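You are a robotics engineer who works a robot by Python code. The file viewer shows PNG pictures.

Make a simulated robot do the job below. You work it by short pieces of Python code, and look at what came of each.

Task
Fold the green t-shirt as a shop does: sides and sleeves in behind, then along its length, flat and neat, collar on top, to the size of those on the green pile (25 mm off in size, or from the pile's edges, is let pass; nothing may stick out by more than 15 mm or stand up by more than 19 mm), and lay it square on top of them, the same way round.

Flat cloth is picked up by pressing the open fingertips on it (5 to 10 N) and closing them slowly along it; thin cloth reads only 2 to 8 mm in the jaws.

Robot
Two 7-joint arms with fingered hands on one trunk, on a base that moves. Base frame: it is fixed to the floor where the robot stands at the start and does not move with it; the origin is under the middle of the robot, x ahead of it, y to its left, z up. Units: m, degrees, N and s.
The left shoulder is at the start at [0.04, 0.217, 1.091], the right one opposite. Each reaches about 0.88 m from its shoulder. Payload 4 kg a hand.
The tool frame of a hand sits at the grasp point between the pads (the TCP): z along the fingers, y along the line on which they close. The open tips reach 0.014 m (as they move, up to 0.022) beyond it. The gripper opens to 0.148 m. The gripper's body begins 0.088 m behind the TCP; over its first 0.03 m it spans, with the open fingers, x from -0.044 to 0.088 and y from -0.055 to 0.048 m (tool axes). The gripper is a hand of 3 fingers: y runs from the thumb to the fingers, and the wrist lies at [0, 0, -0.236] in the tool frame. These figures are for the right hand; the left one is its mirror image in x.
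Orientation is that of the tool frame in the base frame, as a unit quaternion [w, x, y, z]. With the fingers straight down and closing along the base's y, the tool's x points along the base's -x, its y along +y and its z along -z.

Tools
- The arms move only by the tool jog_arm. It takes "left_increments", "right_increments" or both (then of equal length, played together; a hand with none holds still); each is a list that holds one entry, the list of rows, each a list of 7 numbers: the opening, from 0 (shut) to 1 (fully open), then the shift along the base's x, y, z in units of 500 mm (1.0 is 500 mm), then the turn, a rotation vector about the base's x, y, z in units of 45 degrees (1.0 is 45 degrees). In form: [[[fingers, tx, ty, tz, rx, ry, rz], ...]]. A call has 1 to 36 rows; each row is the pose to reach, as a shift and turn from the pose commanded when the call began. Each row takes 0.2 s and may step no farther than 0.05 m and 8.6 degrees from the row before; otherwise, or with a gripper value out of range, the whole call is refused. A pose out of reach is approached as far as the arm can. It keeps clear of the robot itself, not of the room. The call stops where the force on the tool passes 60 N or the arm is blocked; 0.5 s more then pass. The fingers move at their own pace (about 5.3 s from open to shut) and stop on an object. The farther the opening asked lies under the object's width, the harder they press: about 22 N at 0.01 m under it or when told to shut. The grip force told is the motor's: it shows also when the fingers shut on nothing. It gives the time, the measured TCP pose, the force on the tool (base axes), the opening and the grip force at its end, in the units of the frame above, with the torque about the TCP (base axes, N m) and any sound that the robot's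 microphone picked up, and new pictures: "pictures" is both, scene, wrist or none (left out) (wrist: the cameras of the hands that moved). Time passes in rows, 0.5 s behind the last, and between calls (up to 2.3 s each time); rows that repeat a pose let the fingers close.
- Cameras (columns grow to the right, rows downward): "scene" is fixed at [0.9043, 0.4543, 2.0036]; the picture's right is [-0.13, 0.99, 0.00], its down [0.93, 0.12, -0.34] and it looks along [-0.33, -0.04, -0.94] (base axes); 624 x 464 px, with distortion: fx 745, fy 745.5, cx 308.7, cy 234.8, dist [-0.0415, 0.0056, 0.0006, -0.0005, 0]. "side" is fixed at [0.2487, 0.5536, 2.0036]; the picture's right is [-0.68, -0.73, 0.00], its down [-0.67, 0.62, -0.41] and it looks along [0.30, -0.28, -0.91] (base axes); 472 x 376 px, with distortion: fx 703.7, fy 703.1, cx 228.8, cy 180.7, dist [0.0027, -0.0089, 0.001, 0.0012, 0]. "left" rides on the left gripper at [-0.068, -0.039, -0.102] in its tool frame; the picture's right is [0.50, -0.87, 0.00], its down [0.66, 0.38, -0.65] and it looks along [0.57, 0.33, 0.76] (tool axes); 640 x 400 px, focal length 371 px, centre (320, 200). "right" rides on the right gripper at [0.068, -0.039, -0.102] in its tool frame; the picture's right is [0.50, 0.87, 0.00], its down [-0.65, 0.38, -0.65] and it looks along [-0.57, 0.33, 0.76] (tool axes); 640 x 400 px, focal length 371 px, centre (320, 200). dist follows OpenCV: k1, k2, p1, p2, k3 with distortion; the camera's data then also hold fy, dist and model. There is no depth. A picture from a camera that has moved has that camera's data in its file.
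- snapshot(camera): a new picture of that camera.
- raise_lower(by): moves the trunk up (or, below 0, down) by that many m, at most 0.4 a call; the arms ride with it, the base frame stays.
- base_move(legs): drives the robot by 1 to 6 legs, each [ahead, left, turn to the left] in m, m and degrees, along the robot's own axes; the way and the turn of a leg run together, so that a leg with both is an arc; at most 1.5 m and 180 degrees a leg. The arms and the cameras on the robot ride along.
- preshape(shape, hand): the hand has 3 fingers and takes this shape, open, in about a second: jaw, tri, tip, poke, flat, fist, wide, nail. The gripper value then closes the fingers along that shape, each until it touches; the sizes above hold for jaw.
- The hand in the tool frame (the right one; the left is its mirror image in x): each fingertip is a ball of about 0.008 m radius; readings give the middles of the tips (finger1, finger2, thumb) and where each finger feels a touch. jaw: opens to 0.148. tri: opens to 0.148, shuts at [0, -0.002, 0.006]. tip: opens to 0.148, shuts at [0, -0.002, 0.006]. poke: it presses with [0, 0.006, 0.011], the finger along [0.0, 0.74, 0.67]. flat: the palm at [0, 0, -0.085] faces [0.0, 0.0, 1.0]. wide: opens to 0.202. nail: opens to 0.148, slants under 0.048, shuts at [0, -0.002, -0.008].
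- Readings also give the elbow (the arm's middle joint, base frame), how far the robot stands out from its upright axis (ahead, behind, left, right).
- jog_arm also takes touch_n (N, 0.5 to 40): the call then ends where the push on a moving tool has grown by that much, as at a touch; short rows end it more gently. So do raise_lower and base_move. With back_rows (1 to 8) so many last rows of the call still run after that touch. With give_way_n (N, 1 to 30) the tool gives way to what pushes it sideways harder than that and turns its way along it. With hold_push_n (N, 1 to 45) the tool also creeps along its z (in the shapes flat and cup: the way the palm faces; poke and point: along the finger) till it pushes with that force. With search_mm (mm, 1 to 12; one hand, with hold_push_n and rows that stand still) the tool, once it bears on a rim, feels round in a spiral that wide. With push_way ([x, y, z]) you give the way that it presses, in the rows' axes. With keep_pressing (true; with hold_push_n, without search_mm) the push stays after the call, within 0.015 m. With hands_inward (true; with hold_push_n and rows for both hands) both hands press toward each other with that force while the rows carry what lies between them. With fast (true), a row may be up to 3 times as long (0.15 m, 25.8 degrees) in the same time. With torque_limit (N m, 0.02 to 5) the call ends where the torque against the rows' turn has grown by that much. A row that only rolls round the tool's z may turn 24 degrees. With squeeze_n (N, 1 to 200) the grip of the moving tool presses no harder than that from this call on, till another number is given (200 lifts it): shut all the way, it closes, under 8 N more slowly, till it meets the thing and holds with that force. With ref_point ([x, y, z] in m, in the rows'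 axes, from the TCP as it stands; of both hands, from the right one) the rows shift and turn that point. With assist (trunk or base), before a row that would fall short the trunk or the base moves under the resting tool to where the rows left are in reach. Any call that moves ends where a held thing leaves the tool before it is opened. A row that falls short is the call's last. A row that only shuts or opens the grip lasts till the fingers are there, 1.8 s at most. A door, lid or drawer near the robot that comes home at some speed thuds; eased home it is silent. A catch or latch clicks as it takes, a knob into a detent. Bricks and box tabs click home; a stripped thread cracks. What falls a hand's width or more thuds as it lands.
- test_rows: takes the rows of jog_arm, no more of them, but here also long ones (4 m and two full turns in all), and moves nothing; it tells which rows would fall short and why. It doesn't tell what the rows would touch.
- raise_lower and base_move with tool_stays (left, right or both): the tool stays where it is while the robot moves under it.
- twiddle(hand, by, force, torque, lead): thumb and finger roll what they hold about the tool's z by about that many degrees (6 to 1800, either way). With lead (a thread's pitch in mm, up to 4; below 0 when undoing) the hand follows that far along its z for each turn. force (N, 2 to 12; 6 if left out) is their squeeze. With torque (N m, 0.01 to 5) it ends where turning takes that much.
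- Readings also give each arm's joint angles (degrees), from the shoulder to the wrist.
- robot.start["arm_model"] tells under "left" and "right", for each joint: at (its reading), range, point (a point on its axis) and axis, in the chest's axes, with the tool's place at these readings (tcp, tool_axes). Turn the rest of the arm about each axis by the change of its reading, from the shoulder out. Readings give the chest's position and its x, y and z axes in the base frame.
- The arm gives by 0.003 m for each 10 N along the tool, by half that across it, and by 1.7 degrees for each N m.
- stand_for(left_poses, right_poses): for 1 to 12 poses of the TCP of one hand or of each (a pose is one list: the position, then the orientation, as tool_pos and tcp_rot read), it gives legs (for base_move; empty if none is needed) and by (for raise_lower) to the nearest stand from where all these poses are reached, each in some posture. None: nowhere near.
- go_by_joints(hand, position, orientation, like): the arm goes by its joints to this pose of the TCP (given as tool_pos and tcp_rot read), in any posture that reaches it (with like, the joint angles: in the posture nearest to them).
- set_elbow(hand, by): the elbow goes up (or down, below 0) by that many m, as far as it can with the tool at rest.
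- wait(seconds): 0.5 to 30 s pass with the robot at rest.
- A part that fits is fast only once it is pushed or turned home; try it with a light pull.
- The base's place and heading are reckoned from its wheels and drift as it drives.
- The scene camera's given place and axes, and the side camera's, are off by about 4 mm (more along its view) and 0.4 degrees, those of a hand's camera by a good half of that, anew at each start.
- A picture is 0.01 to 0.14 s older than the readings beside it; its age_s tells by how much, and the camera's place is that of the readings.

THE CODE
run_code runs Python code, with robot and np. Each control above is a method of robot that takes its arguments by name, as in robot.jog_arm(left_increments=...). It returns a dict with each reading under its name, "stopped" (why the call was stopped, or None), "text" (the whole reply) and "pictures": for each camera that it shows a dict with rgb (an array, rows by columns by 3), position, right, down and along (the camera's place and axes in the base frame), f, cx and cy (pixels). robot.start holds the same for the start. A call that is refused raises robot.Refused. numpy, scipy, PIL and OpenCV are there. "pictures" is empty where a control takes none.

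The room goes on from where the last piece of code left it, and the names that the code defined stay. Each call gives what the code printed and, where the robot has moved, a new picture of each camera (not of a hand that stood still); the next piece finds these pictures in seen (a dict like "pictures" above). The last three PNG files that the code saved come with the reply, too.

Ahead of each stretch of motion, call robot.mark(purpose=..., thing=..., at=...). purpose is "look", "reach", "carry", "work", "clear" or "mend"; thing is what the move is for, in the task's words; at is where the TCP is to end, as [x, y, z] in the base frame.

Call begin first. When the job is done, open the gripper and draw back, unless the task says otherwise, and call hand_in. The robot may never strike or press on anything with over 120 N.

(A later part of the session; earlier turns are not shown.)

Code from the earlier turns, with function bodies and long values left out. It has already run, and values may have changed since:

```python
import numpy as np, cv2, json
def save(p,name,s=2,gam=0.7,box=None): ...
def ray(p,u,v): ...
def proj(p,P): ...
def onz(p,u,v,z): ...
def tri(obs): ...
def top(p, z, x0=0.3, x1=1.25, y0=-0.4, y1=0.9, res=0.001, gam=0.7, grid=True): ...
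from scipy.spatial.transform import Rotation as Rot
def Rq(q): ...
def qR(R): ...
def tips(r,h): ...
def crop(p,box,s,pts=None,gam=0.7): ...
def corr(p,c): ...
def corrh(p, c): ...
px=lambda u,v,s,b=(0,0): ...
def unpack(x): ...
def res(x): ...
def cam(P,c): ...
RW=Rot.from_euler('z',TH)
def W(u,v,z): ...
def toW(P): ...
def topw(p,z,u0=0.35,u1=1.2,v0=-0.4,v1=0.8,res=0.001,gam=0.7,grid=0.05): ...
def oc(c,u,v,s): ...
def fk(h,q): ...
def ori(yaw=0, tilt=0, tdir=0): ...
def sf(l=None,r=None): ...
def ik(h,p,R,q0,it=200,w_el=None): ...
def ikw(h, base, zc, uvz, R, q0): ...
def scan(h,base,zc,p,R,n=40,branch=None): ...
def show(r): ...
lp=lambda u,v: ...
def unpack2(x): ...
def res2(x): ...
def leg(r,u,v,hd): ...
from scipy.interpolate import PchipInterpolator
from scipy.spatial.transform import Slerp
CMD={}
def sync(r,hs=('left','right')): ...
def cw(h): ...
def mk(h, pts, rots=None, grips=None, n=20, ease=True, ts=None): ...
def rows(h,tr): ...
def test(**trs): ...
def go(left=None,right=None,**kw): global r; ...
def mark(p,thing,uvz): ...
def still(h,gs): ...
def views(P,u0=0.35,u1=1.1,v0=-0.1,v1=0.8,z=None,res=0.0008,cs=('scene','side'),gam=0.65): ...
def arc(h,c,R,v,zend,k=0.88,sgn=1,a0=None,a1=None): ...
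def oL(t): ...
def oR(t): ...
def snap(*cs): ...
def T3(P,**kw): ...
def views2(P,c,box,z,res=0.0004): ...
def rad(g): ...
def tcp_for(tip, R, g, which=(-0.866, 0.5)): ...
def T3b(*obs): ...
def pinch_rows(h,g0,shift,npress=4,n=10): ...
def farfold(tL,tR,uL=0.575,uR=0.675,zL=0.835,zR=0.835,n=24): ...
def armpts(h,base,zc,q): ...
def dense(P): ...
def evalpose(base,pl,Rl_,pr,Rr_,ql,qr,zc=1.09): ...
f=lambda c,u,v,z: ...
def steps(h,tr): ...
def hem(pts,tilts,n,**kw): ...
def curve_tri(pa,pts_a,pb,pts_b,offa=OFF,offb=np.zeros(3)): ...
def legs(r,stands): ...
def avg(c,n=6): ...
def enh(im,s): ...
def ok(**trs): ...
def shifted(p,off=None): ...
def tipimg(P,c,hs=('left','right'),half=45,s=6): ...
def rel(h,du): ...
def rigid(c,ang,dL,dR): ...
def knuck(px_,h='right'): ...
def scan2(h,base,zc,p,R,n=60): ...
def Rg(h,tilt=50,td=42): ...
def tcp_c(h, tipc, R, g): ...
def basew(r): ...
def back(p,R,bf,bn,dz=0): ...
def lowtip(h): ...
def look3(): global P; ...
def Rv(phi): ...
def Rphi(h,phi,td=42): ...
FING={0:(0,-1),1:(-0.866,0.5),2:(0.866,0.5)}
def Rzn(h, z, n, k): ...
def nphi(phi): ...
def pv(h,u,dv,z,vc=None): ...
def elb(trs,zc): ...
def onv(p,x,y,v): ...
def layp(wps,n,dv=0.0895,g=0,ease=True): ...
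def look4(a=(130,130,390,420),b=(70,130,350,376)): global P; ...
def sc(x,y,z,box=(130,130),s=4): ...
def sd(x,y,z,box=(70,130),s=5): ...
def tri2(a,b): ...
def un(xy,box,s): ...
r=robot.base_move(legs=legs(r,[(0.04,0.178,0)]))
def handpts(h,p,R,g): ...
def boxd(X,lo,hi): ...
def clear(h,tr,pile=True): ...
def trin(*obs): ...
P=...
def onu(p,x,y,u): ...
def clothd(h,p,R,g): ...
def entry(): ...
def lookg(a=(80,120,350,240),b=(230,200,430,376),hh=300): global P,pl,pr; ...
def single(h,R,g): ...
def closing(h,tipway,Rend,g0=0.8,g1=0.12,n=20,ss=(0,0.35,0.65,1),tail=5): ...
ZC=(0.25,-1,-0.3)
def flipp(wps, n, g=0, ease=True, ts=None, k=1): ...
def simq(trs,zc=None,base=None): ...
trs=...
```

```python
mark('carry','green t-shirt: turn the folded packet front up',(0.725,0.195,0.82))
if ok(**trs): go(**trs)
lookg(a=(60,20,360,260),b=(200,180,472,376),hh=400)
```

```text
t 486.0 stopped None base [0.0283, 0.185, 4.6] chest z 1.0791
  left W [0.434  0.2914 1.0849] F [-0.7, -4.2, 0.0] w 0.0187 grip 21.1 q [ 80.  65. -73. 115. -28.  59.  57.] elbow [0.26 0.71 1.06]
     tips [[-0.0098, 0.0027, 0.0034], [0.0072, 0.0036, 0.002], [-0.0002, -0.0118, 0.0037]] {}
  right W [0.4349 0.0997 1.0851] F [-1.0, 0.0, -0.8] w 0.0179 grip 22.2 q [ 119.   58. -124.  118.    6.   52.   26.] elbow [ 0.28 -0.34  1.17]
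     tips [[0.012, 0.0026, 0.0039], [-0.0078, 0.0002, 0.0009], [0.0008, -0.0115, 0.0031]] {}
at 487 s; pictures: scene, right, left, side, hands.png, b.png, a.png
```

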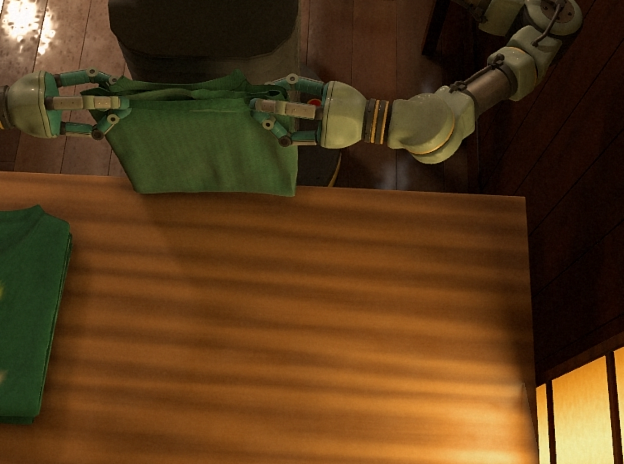

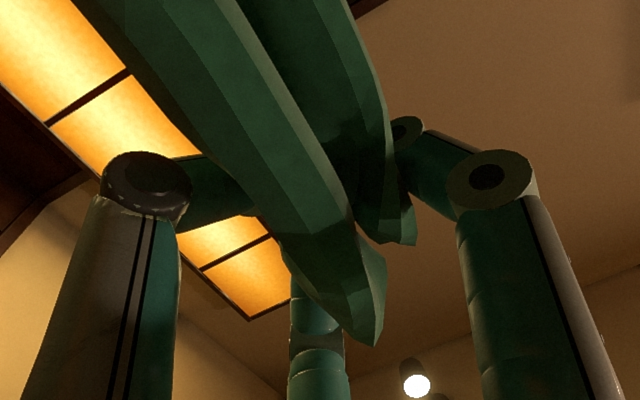

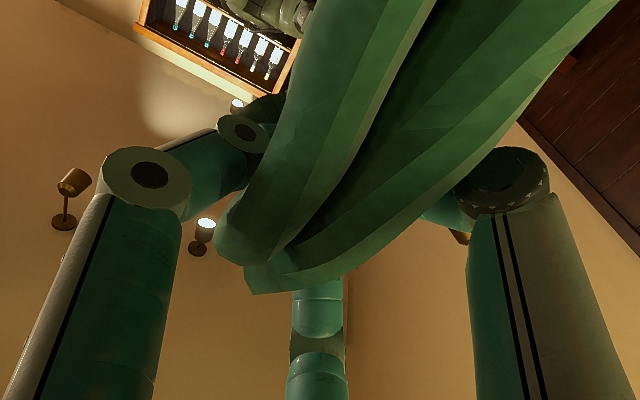

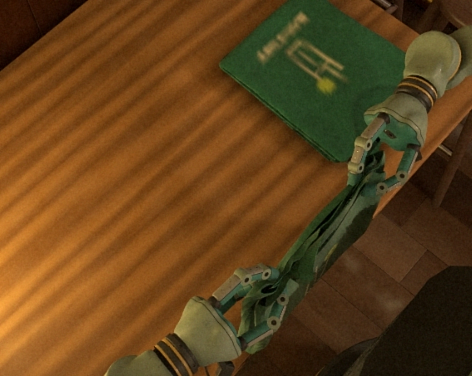

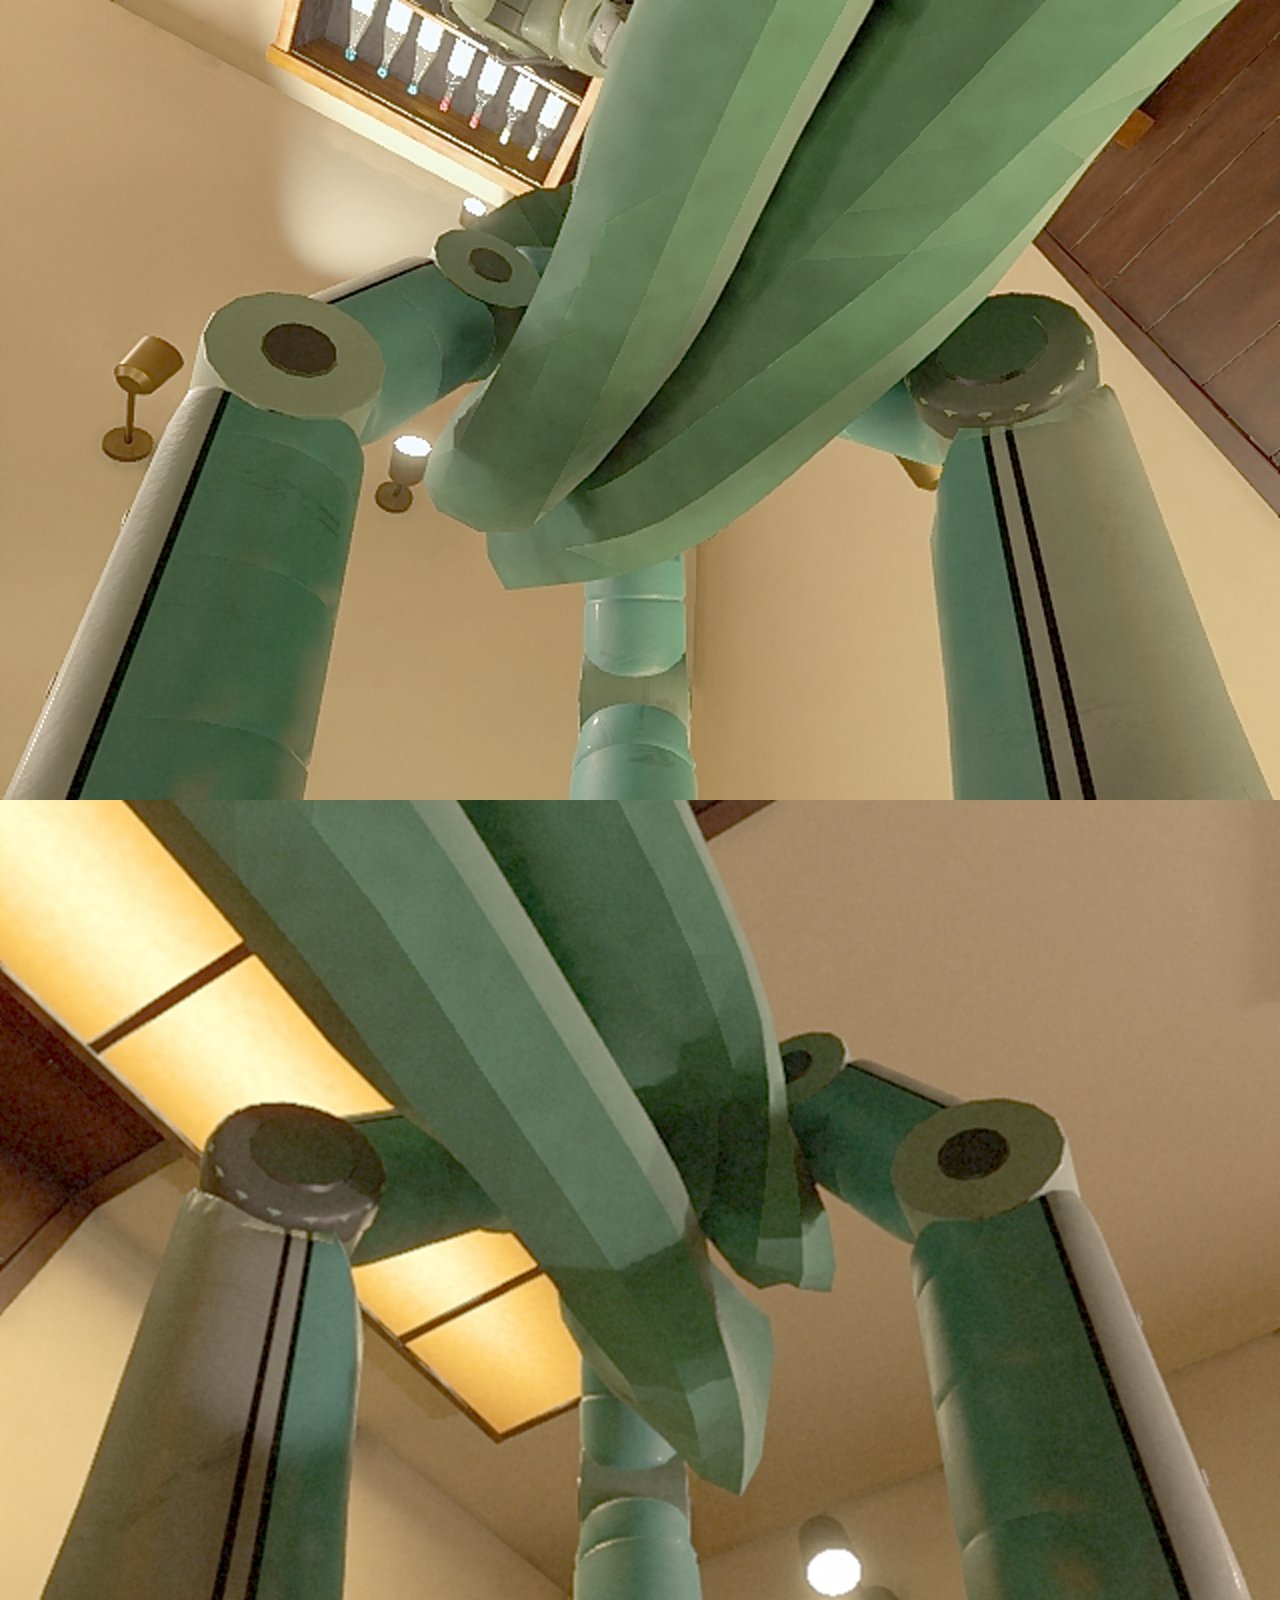

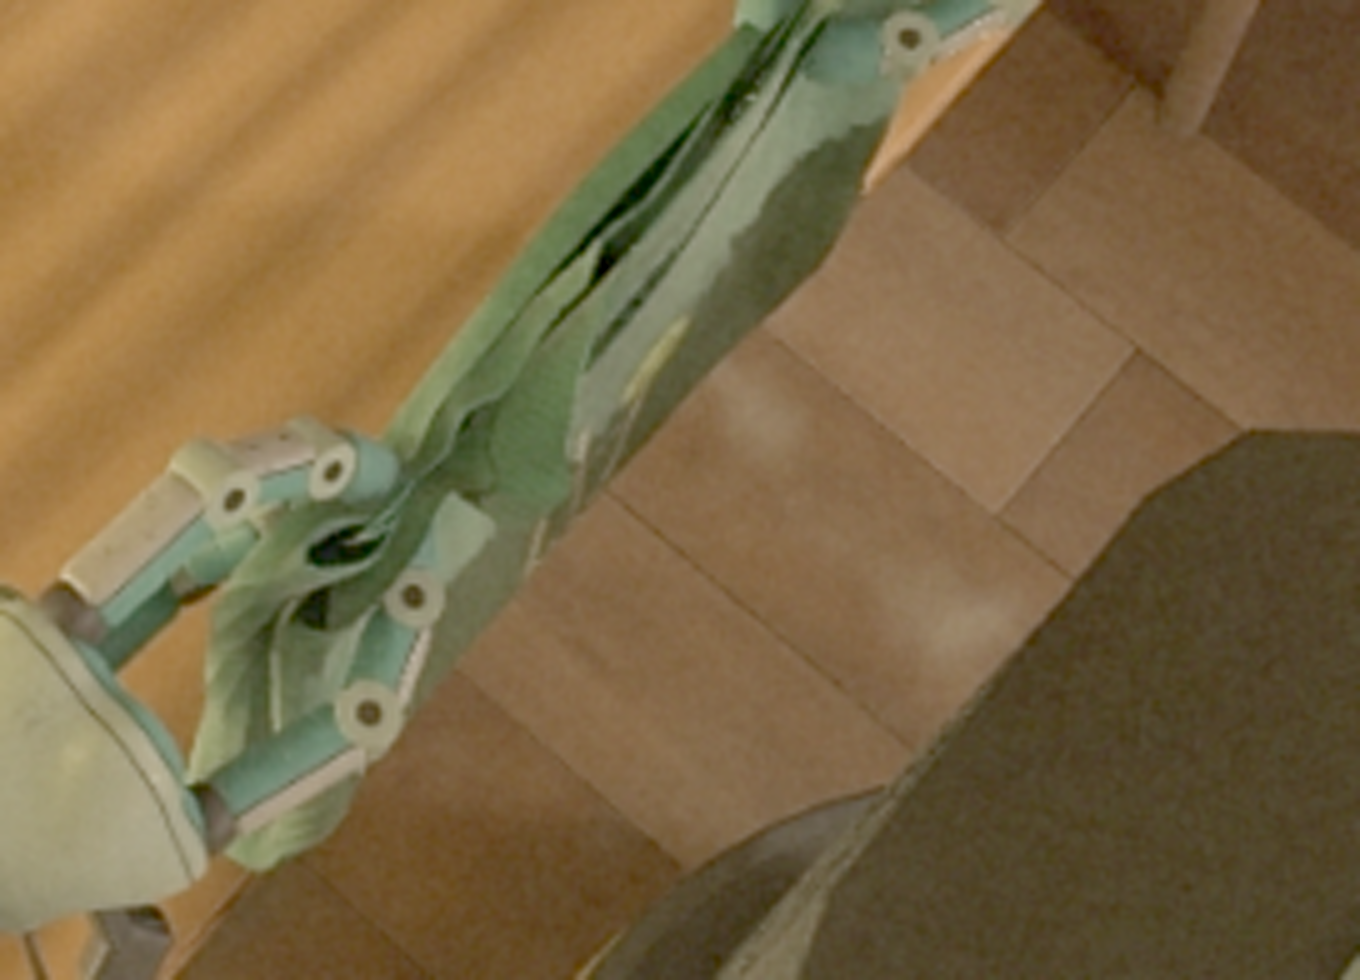

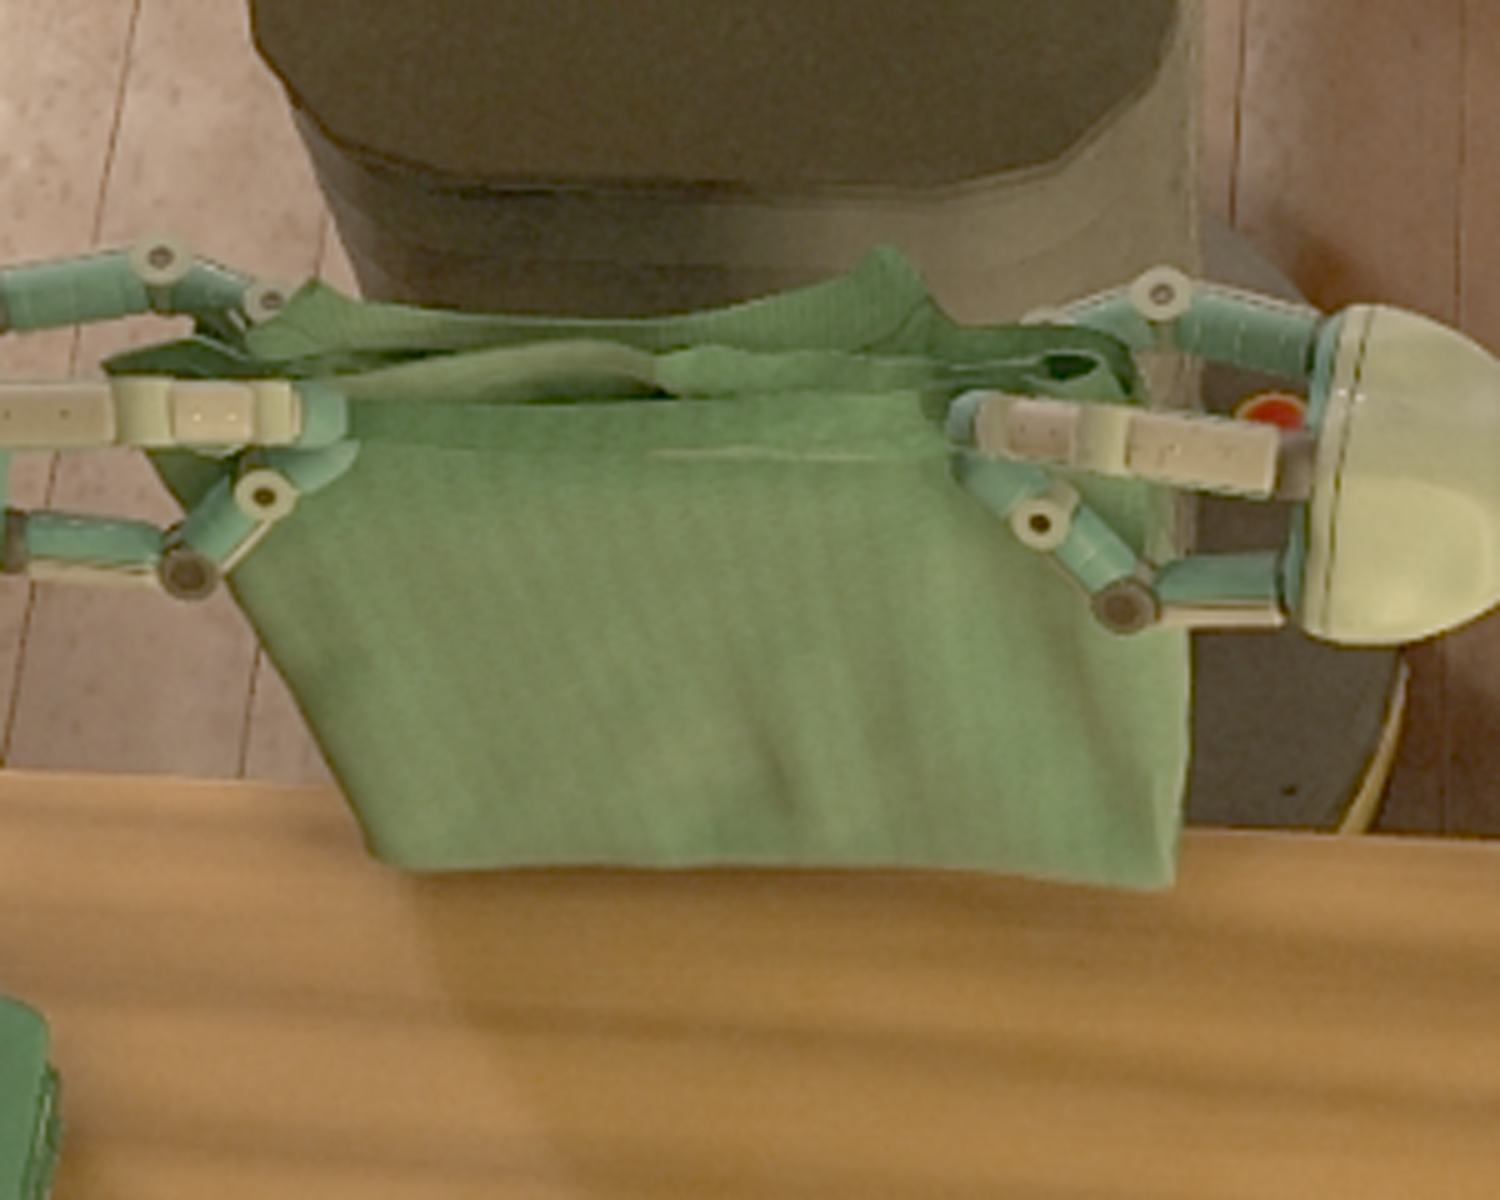

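```python
A=((60,20),5);B=((200,180),5)
print('bottom L',trin((cam(P,'scene'),un((1172,885),*A)),(cam(P,'side'),un((235,860),*B))))
for z in(0.79,0.80,0.81): print(z,sc(1172,885,z,*A),sc(385,862,z,*A),sc(800,866,z,*A))
wps=[(0.432,1.066,90,-0.15,-0.06,0.096),(0.475,1.045,97,-0.1,-0.1,0.096),(0.56,0.995,112,0.03,-0.2,0.096),(0.645,0.91,132,0.18,-0.32,0.096),(0.693,0.848,153,0.26,-0.40,0.096),(0.705,0.822,166,0.3,-0.43,0.096)]
trs=flipp(wps,30,ts=np.array([0,0.08,0.22,0.47,0.73,0.9,1]))
simq(trs);print([clear(h,trs[h]) for h in trs],ok(**trs))
```

```text
bottom L (array([0.4244, 0.3381, 0.7528]), np.float64(0.0018))
0.79 [0.4402 0.3409 0.79  ] [0.4456 0.0642 0.79  ] [0.4397 0.21   0.79  ]
0.8 [0.4443 0.3412 0.8   ] [0.4497 0.0668 0.8   ] [0.4438 0.2114 0.8   ]
0.81 [0.4484 0.3415 0.81  ] [0.4537 0.0693 0.81  ] [0.4479 0.2128 0.81  ]
left min [  77.   35. -100.   58.  -34.   53.   56.] max [ 82.  65. -73. 115. -25.  59. 114.] end [  77.   35. -100.   58.  -25.   53.  114.] err 0.0002 elbow v [0.58  0.715]
right min [  94.   22. -146.   60.    5.   53.   25.] max [ 118.   57. -125.  117.   30.   57.   83.] end [  94.   22. -146.   60.   30.   57.   83.] err 0.0002 elbow v [-0.332 -0.161]
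[(0.021, 29, 'thumb'), (0.0136, 29, 'body')] True
at 487 s; pictures: scene, side
```

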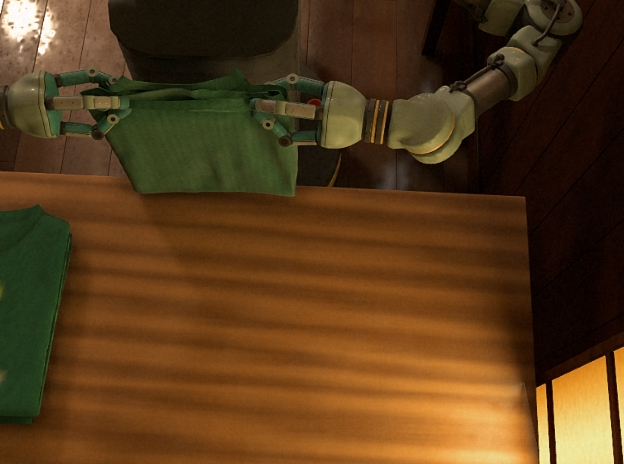

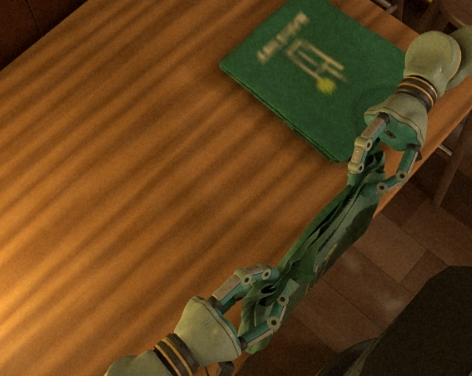

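```python
wps=[(0.431,1.068,90,-0.15,-0.06,0.096,0.195),(0.485,1.05,97,-0.1,-0.1,0.096,0.196),(0.565,0.997,112,0.03,-0.22,0.096,0.198),(0.648,0.913,132,0.18,-0.36,0.096,0.2),(0.695,0.85,153,0.26,-0.46,0.096,0.2),(0.708,0.822,166,0.3,-0.5,0.096,0.2)]
trs=flipp(wps,30,ts=np.array([0,0.09,0.24,0.47,0.73,0.9,1]))
print([clear(h,trs[h]) for h in trs])
if ok(**trs): go(**trs)
lookg(a=(70,160,350,400),b=(90,110,370,370),hh=400)
```

```text
[(0.0223, 29, 'thumb'), (0.0223, 29, 'thumb')]
t 493.3 stopped None base [0.0283, 0.185, 4.6] chest z 1.0784
  left W [0.7126 0.2953 0.8216] F [-0.3, -3.6, 1.8] w 0.0179 grip 21.9 q [  80.   35. -102.   59.  -29.   53.  118.] elbow [0.39 0.58 1.02]
     tips [[-0.0108, 0.0021, 0.0033], [0.0067, 0.0034, 0.0031], [-0.0002, -0.0118, 0.0037]] {}
  right W [0.7129 0.1046 0.8215] F [-3.3, 1.4, 0.5] w 0.0175 grip 21.3 q [  91.   28. -127.   61.    5.   47.  103.] elbow [ 0.42 -0.19  1.06]
     tips [[0.012, 0.0026, 0.0039], [-0.0078, 0.0002, 0.0009], [-0.0001, -0.0103, 0.0027]] {}
at 494 s; pictures: scene, right, left, side, hands.png, b.png, a.png
```

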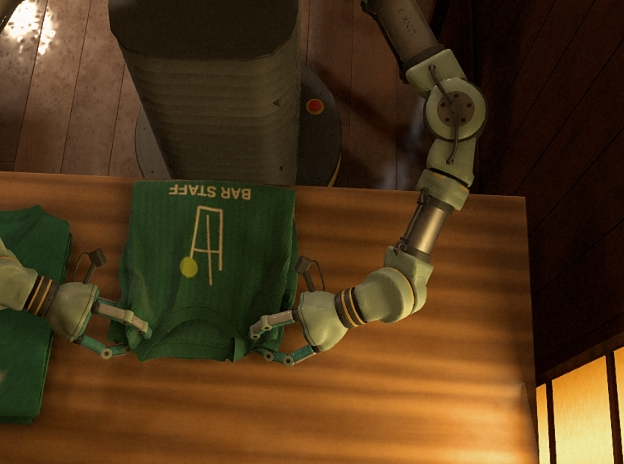

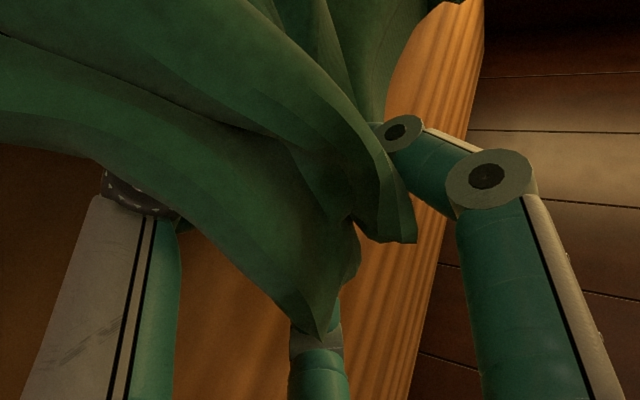

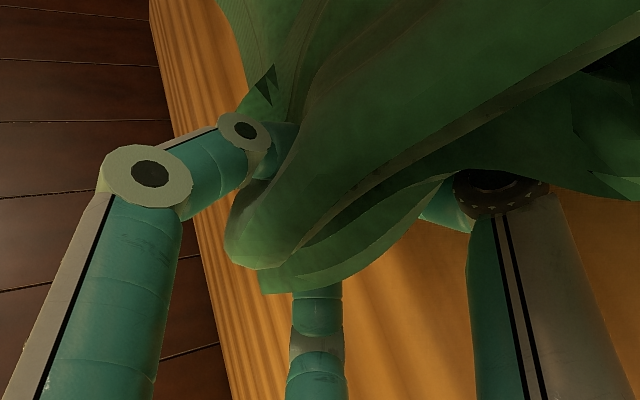

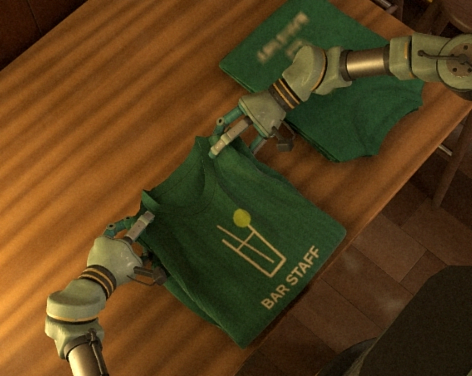

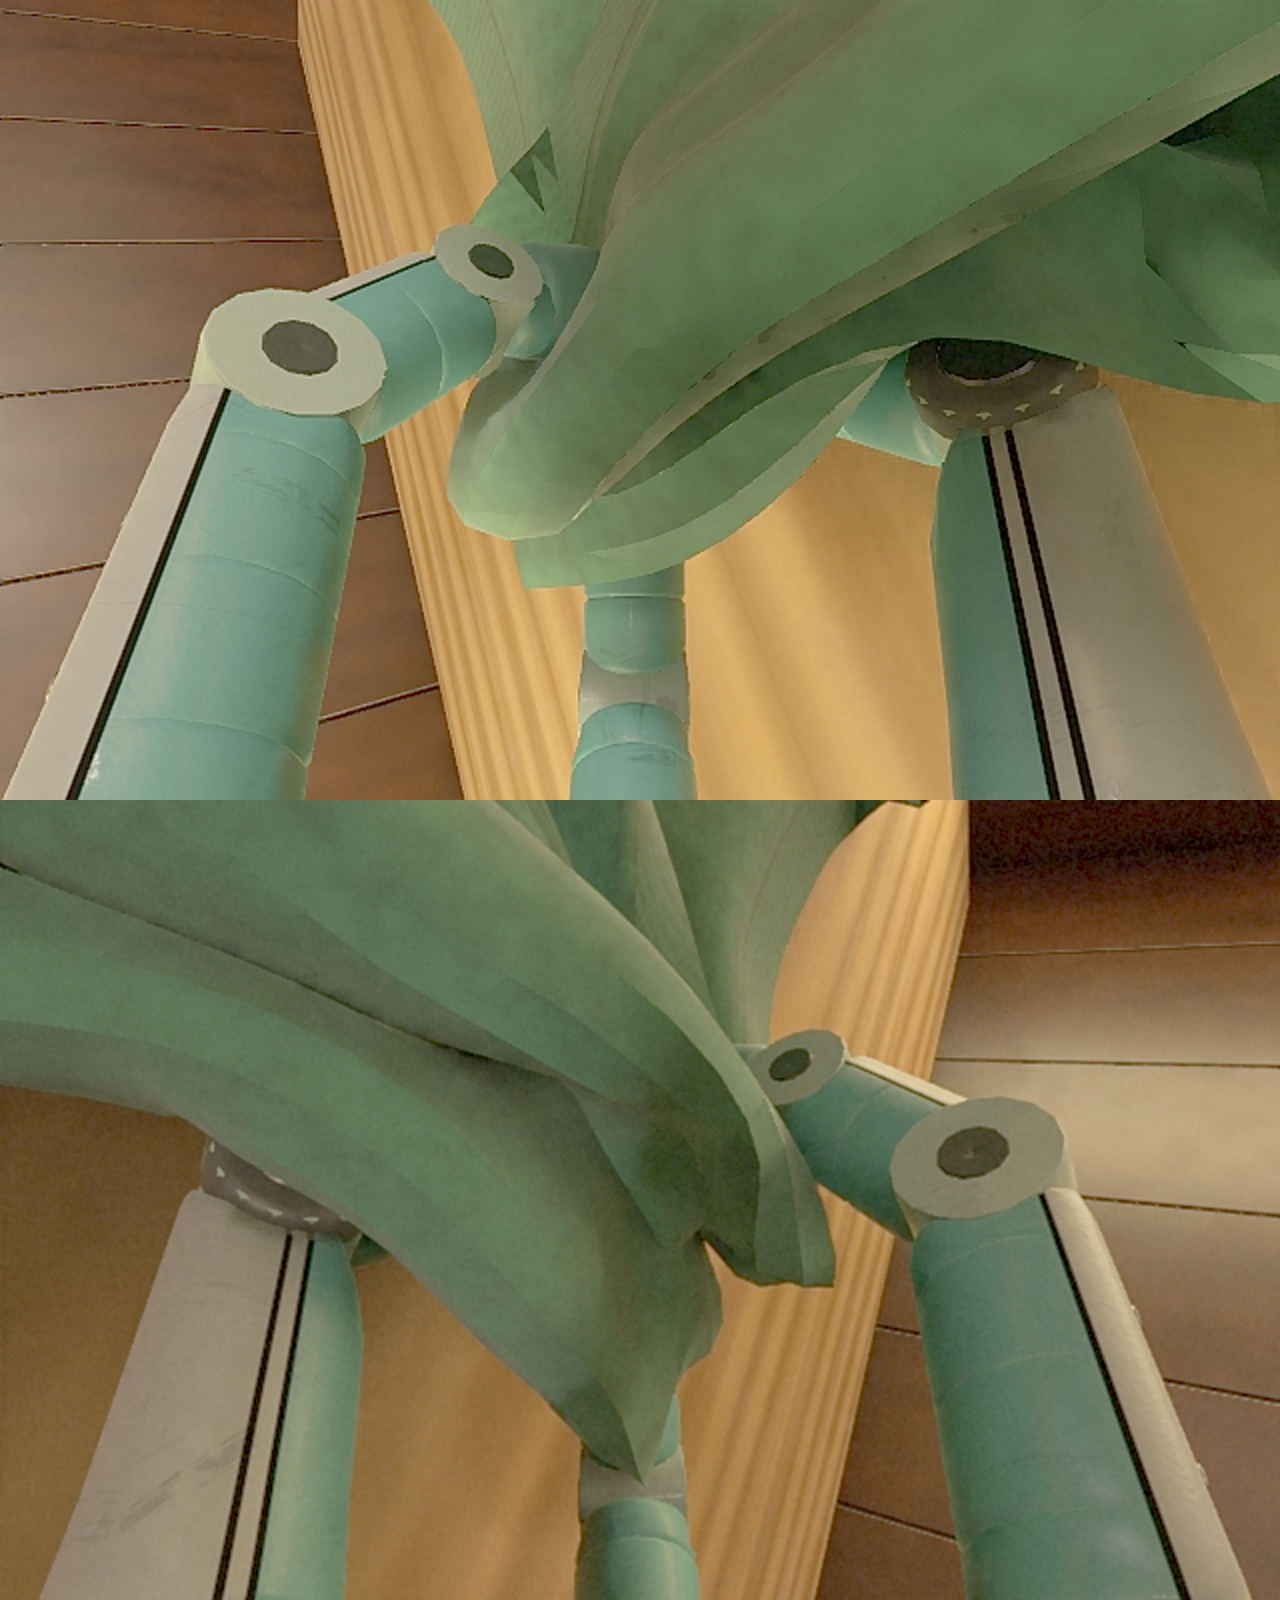

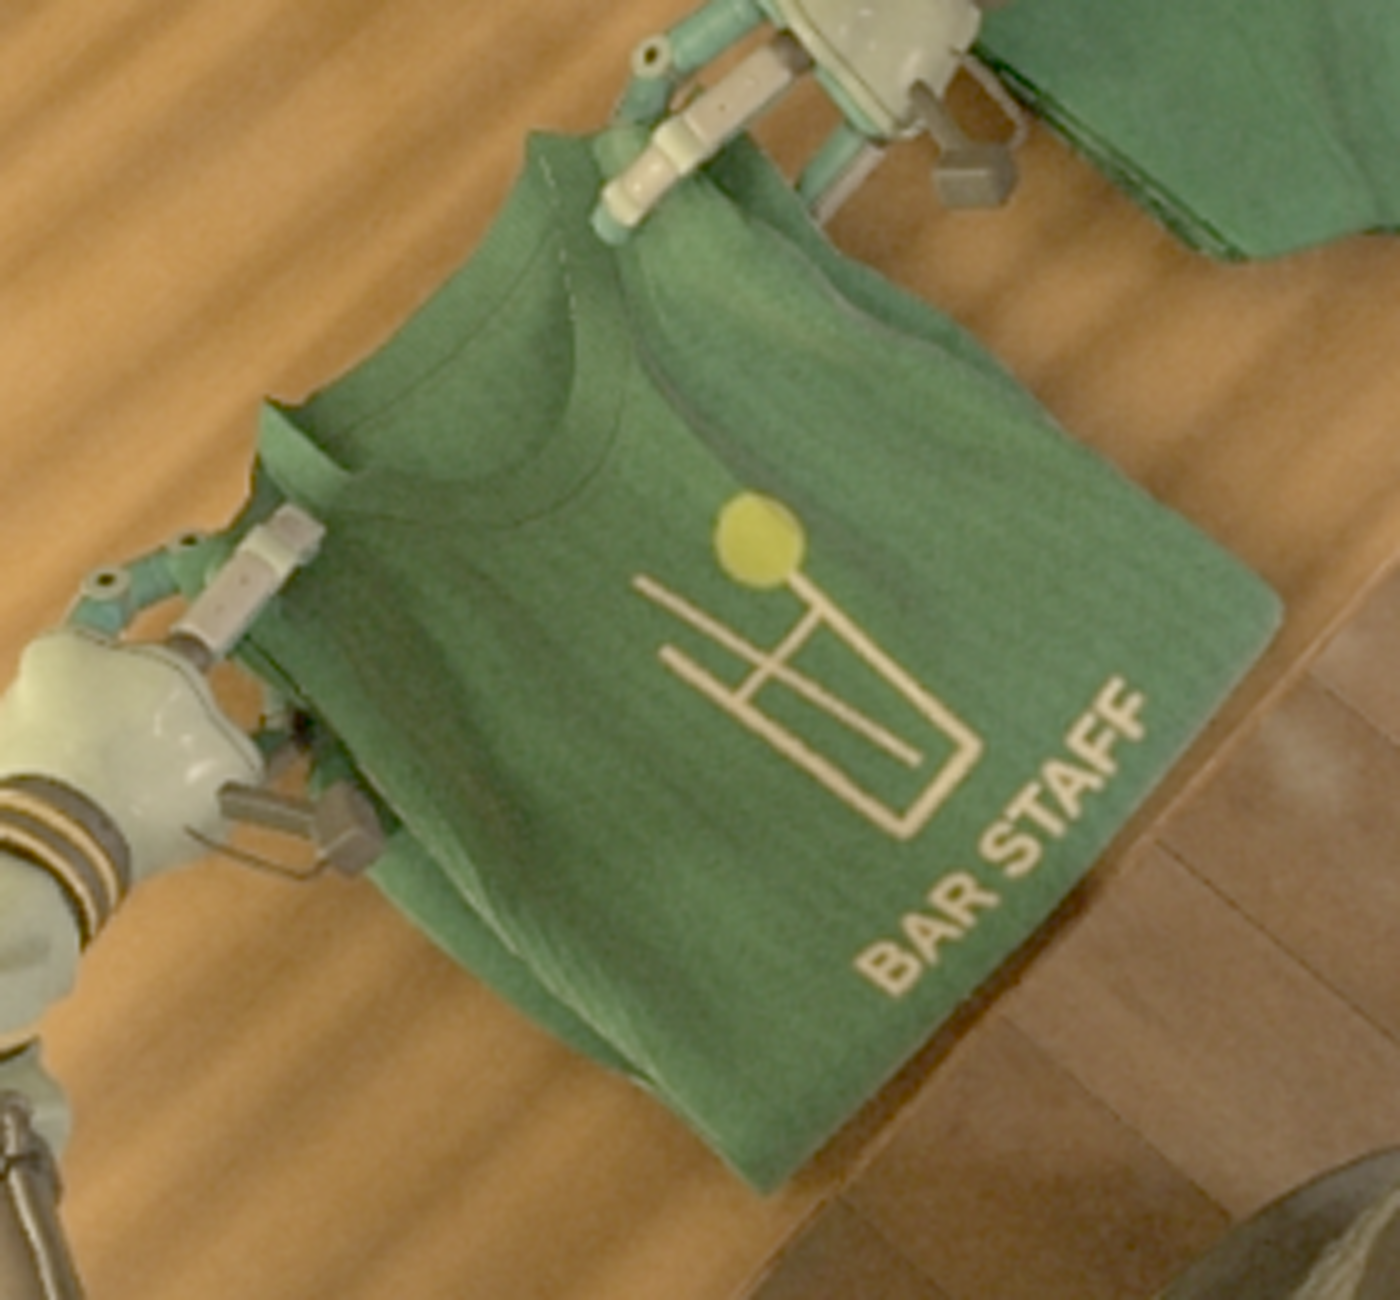

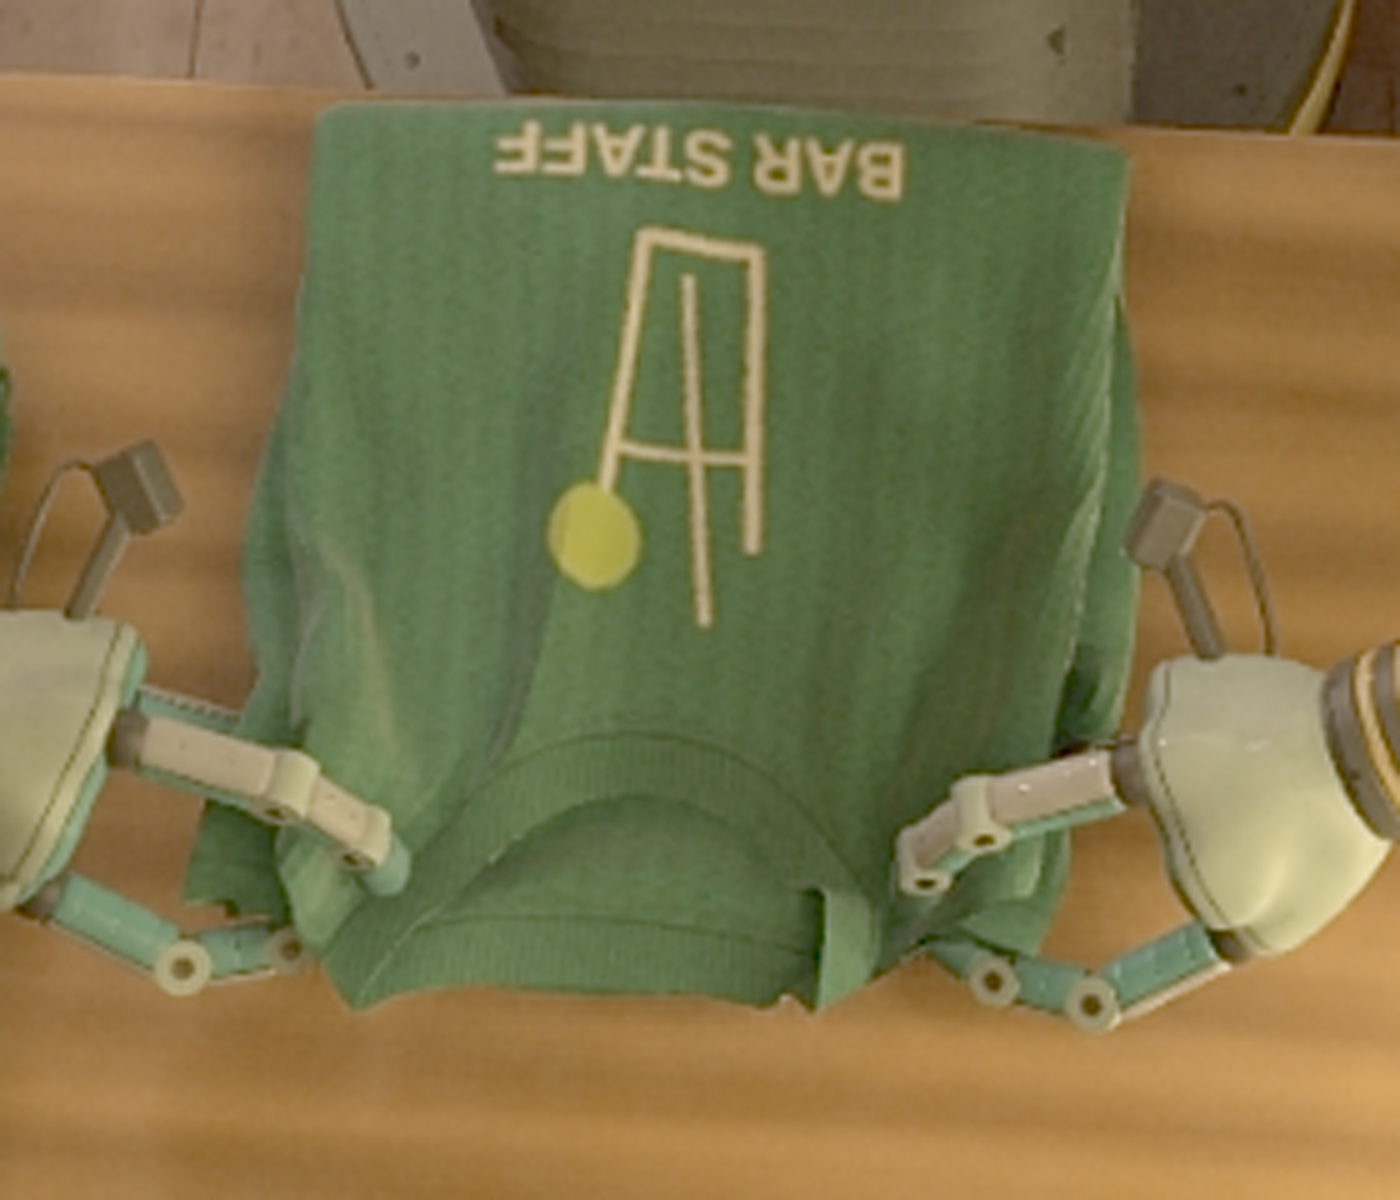

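```python
VC=0.2
def relp(wps,n,ts):
    trs={}
    for h in('left','right'):
        trs[h]=mk(h,[pv(h,w[0],w[5],w[1]) for w in wps],[Rzn(h,(w[3],-1,w[4]),nphi(w[2]),1) for w in wps],[w[6] for w in wps],n=n,ease=False,ts=np.array(ts)/ts[-1])
    return trs
wps=[(0.714,0.817,174,0.3,-0.45,0.096,0),(0.717,0.82,176,0.3,-0.45,0.097,0.3),(0.745,0.818,176,0.38,-0.47,0.112,0.3),(0.772,0.819,176,0.48,-0.52,0.14,0.3),(0.775,0.85,176,0.55,-0.6,0.175,0.35)]
trs=relp(wps,26,[0,3,11,16,21,26])
simq(trs);print([clear(h,trs[h]) for h in trs],ok(**trs))
```

```text
left min [  78.   27. -106.   35.  -28.   54.  119.] max [  83.   34. -102.   56.  -25.   62.  131.] end [  83.   32. -106.   41.  -27.   58.  131.] err 0.0002 elbow v [0.536 0.575]
right min [  86.   22. -134.   40.    6.   49.  104.] max [  92.   26. -128.   58.    8.   57.  120.] end [  92.   26. -134.   46.    8.   52.  120.] err 0.0002 elbow v [-0.179 -0.151]
[(0.0081, 15, 'thumb'), (0.0014, 20, 'body')] True
at 494 s; pictures: scene, side
```

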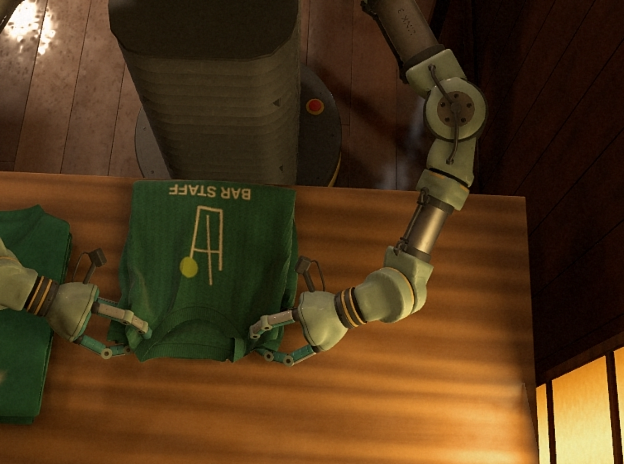

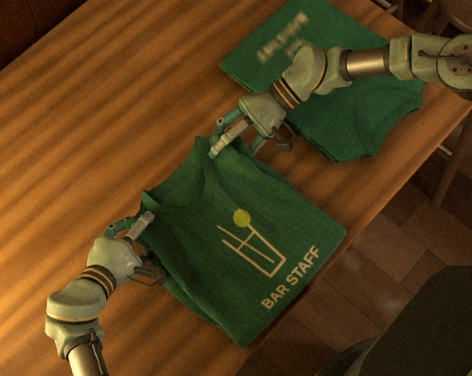

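```python
wps=[(0.714,0.818,174,0.3,-0.5,0.096,0),(0.717,0.82,176,0.3,-0.5,0.097,0.3),(0.745,0.818,176,0.38,-0.58,0.112,0.3),(0.772,0.818,176,0.5,-0.72,0.14,0.3),(0.77,0.85,176,0.6,-0.8,0.172,0.35)]
trs=relp(wps,26,[0,3,11,16,21,26])
cl=[clear(h,trs[h]) for h in trs];print(cl)
mark('clear','green t-shirt: let go of the shoulders',(0.77,0.37,0.85))
if min(c[0] for c in cl)>0.006 and ok(**trs):
    go(**trs)
    P={c:avg(c,5) for c in('scene','side')}
    views(P,0.38,0.82,0.0,0.42,0.80,0.0004)
```

```text
[(0.0082, 15, 'thumb'), (0.0082, 15, 'thumb')]
t 499.7 stopped None base [0.0283, 0.185, 4.6] chest z 1.079
  left W [0.775  0.3725 0.8486] F [-0.7, -1.0, 1.7] w 0.0511 grip 0.0 q [  89.   34. -112.   50.  -31.   50.  143.] elbow [0.4  0.57 1.06]
     tips [[-0.0289, 0.0171, 0.0056], [0.0292, 0.0179, 0.0062], [-0.0001, -0.0342, 0.0061]] {}
  right W [0.7753 0.0284 0.8494] F [-2.6, -0.1, 0.1] w 0.0495 grip 0.0 q [  96.   28. -131.   55.   -6.   42.  136.] elbow [ 0.42 -0.19  1.1 ]
     tips [[0.0284, 0.0179, 0.0061], [-0.029, 0.0165, 0.0067], [0.0, -0.0327, 0.0061]] {}
at 500 s; pictures: scene, right, left, side, top_scene.png, top_side.png
```

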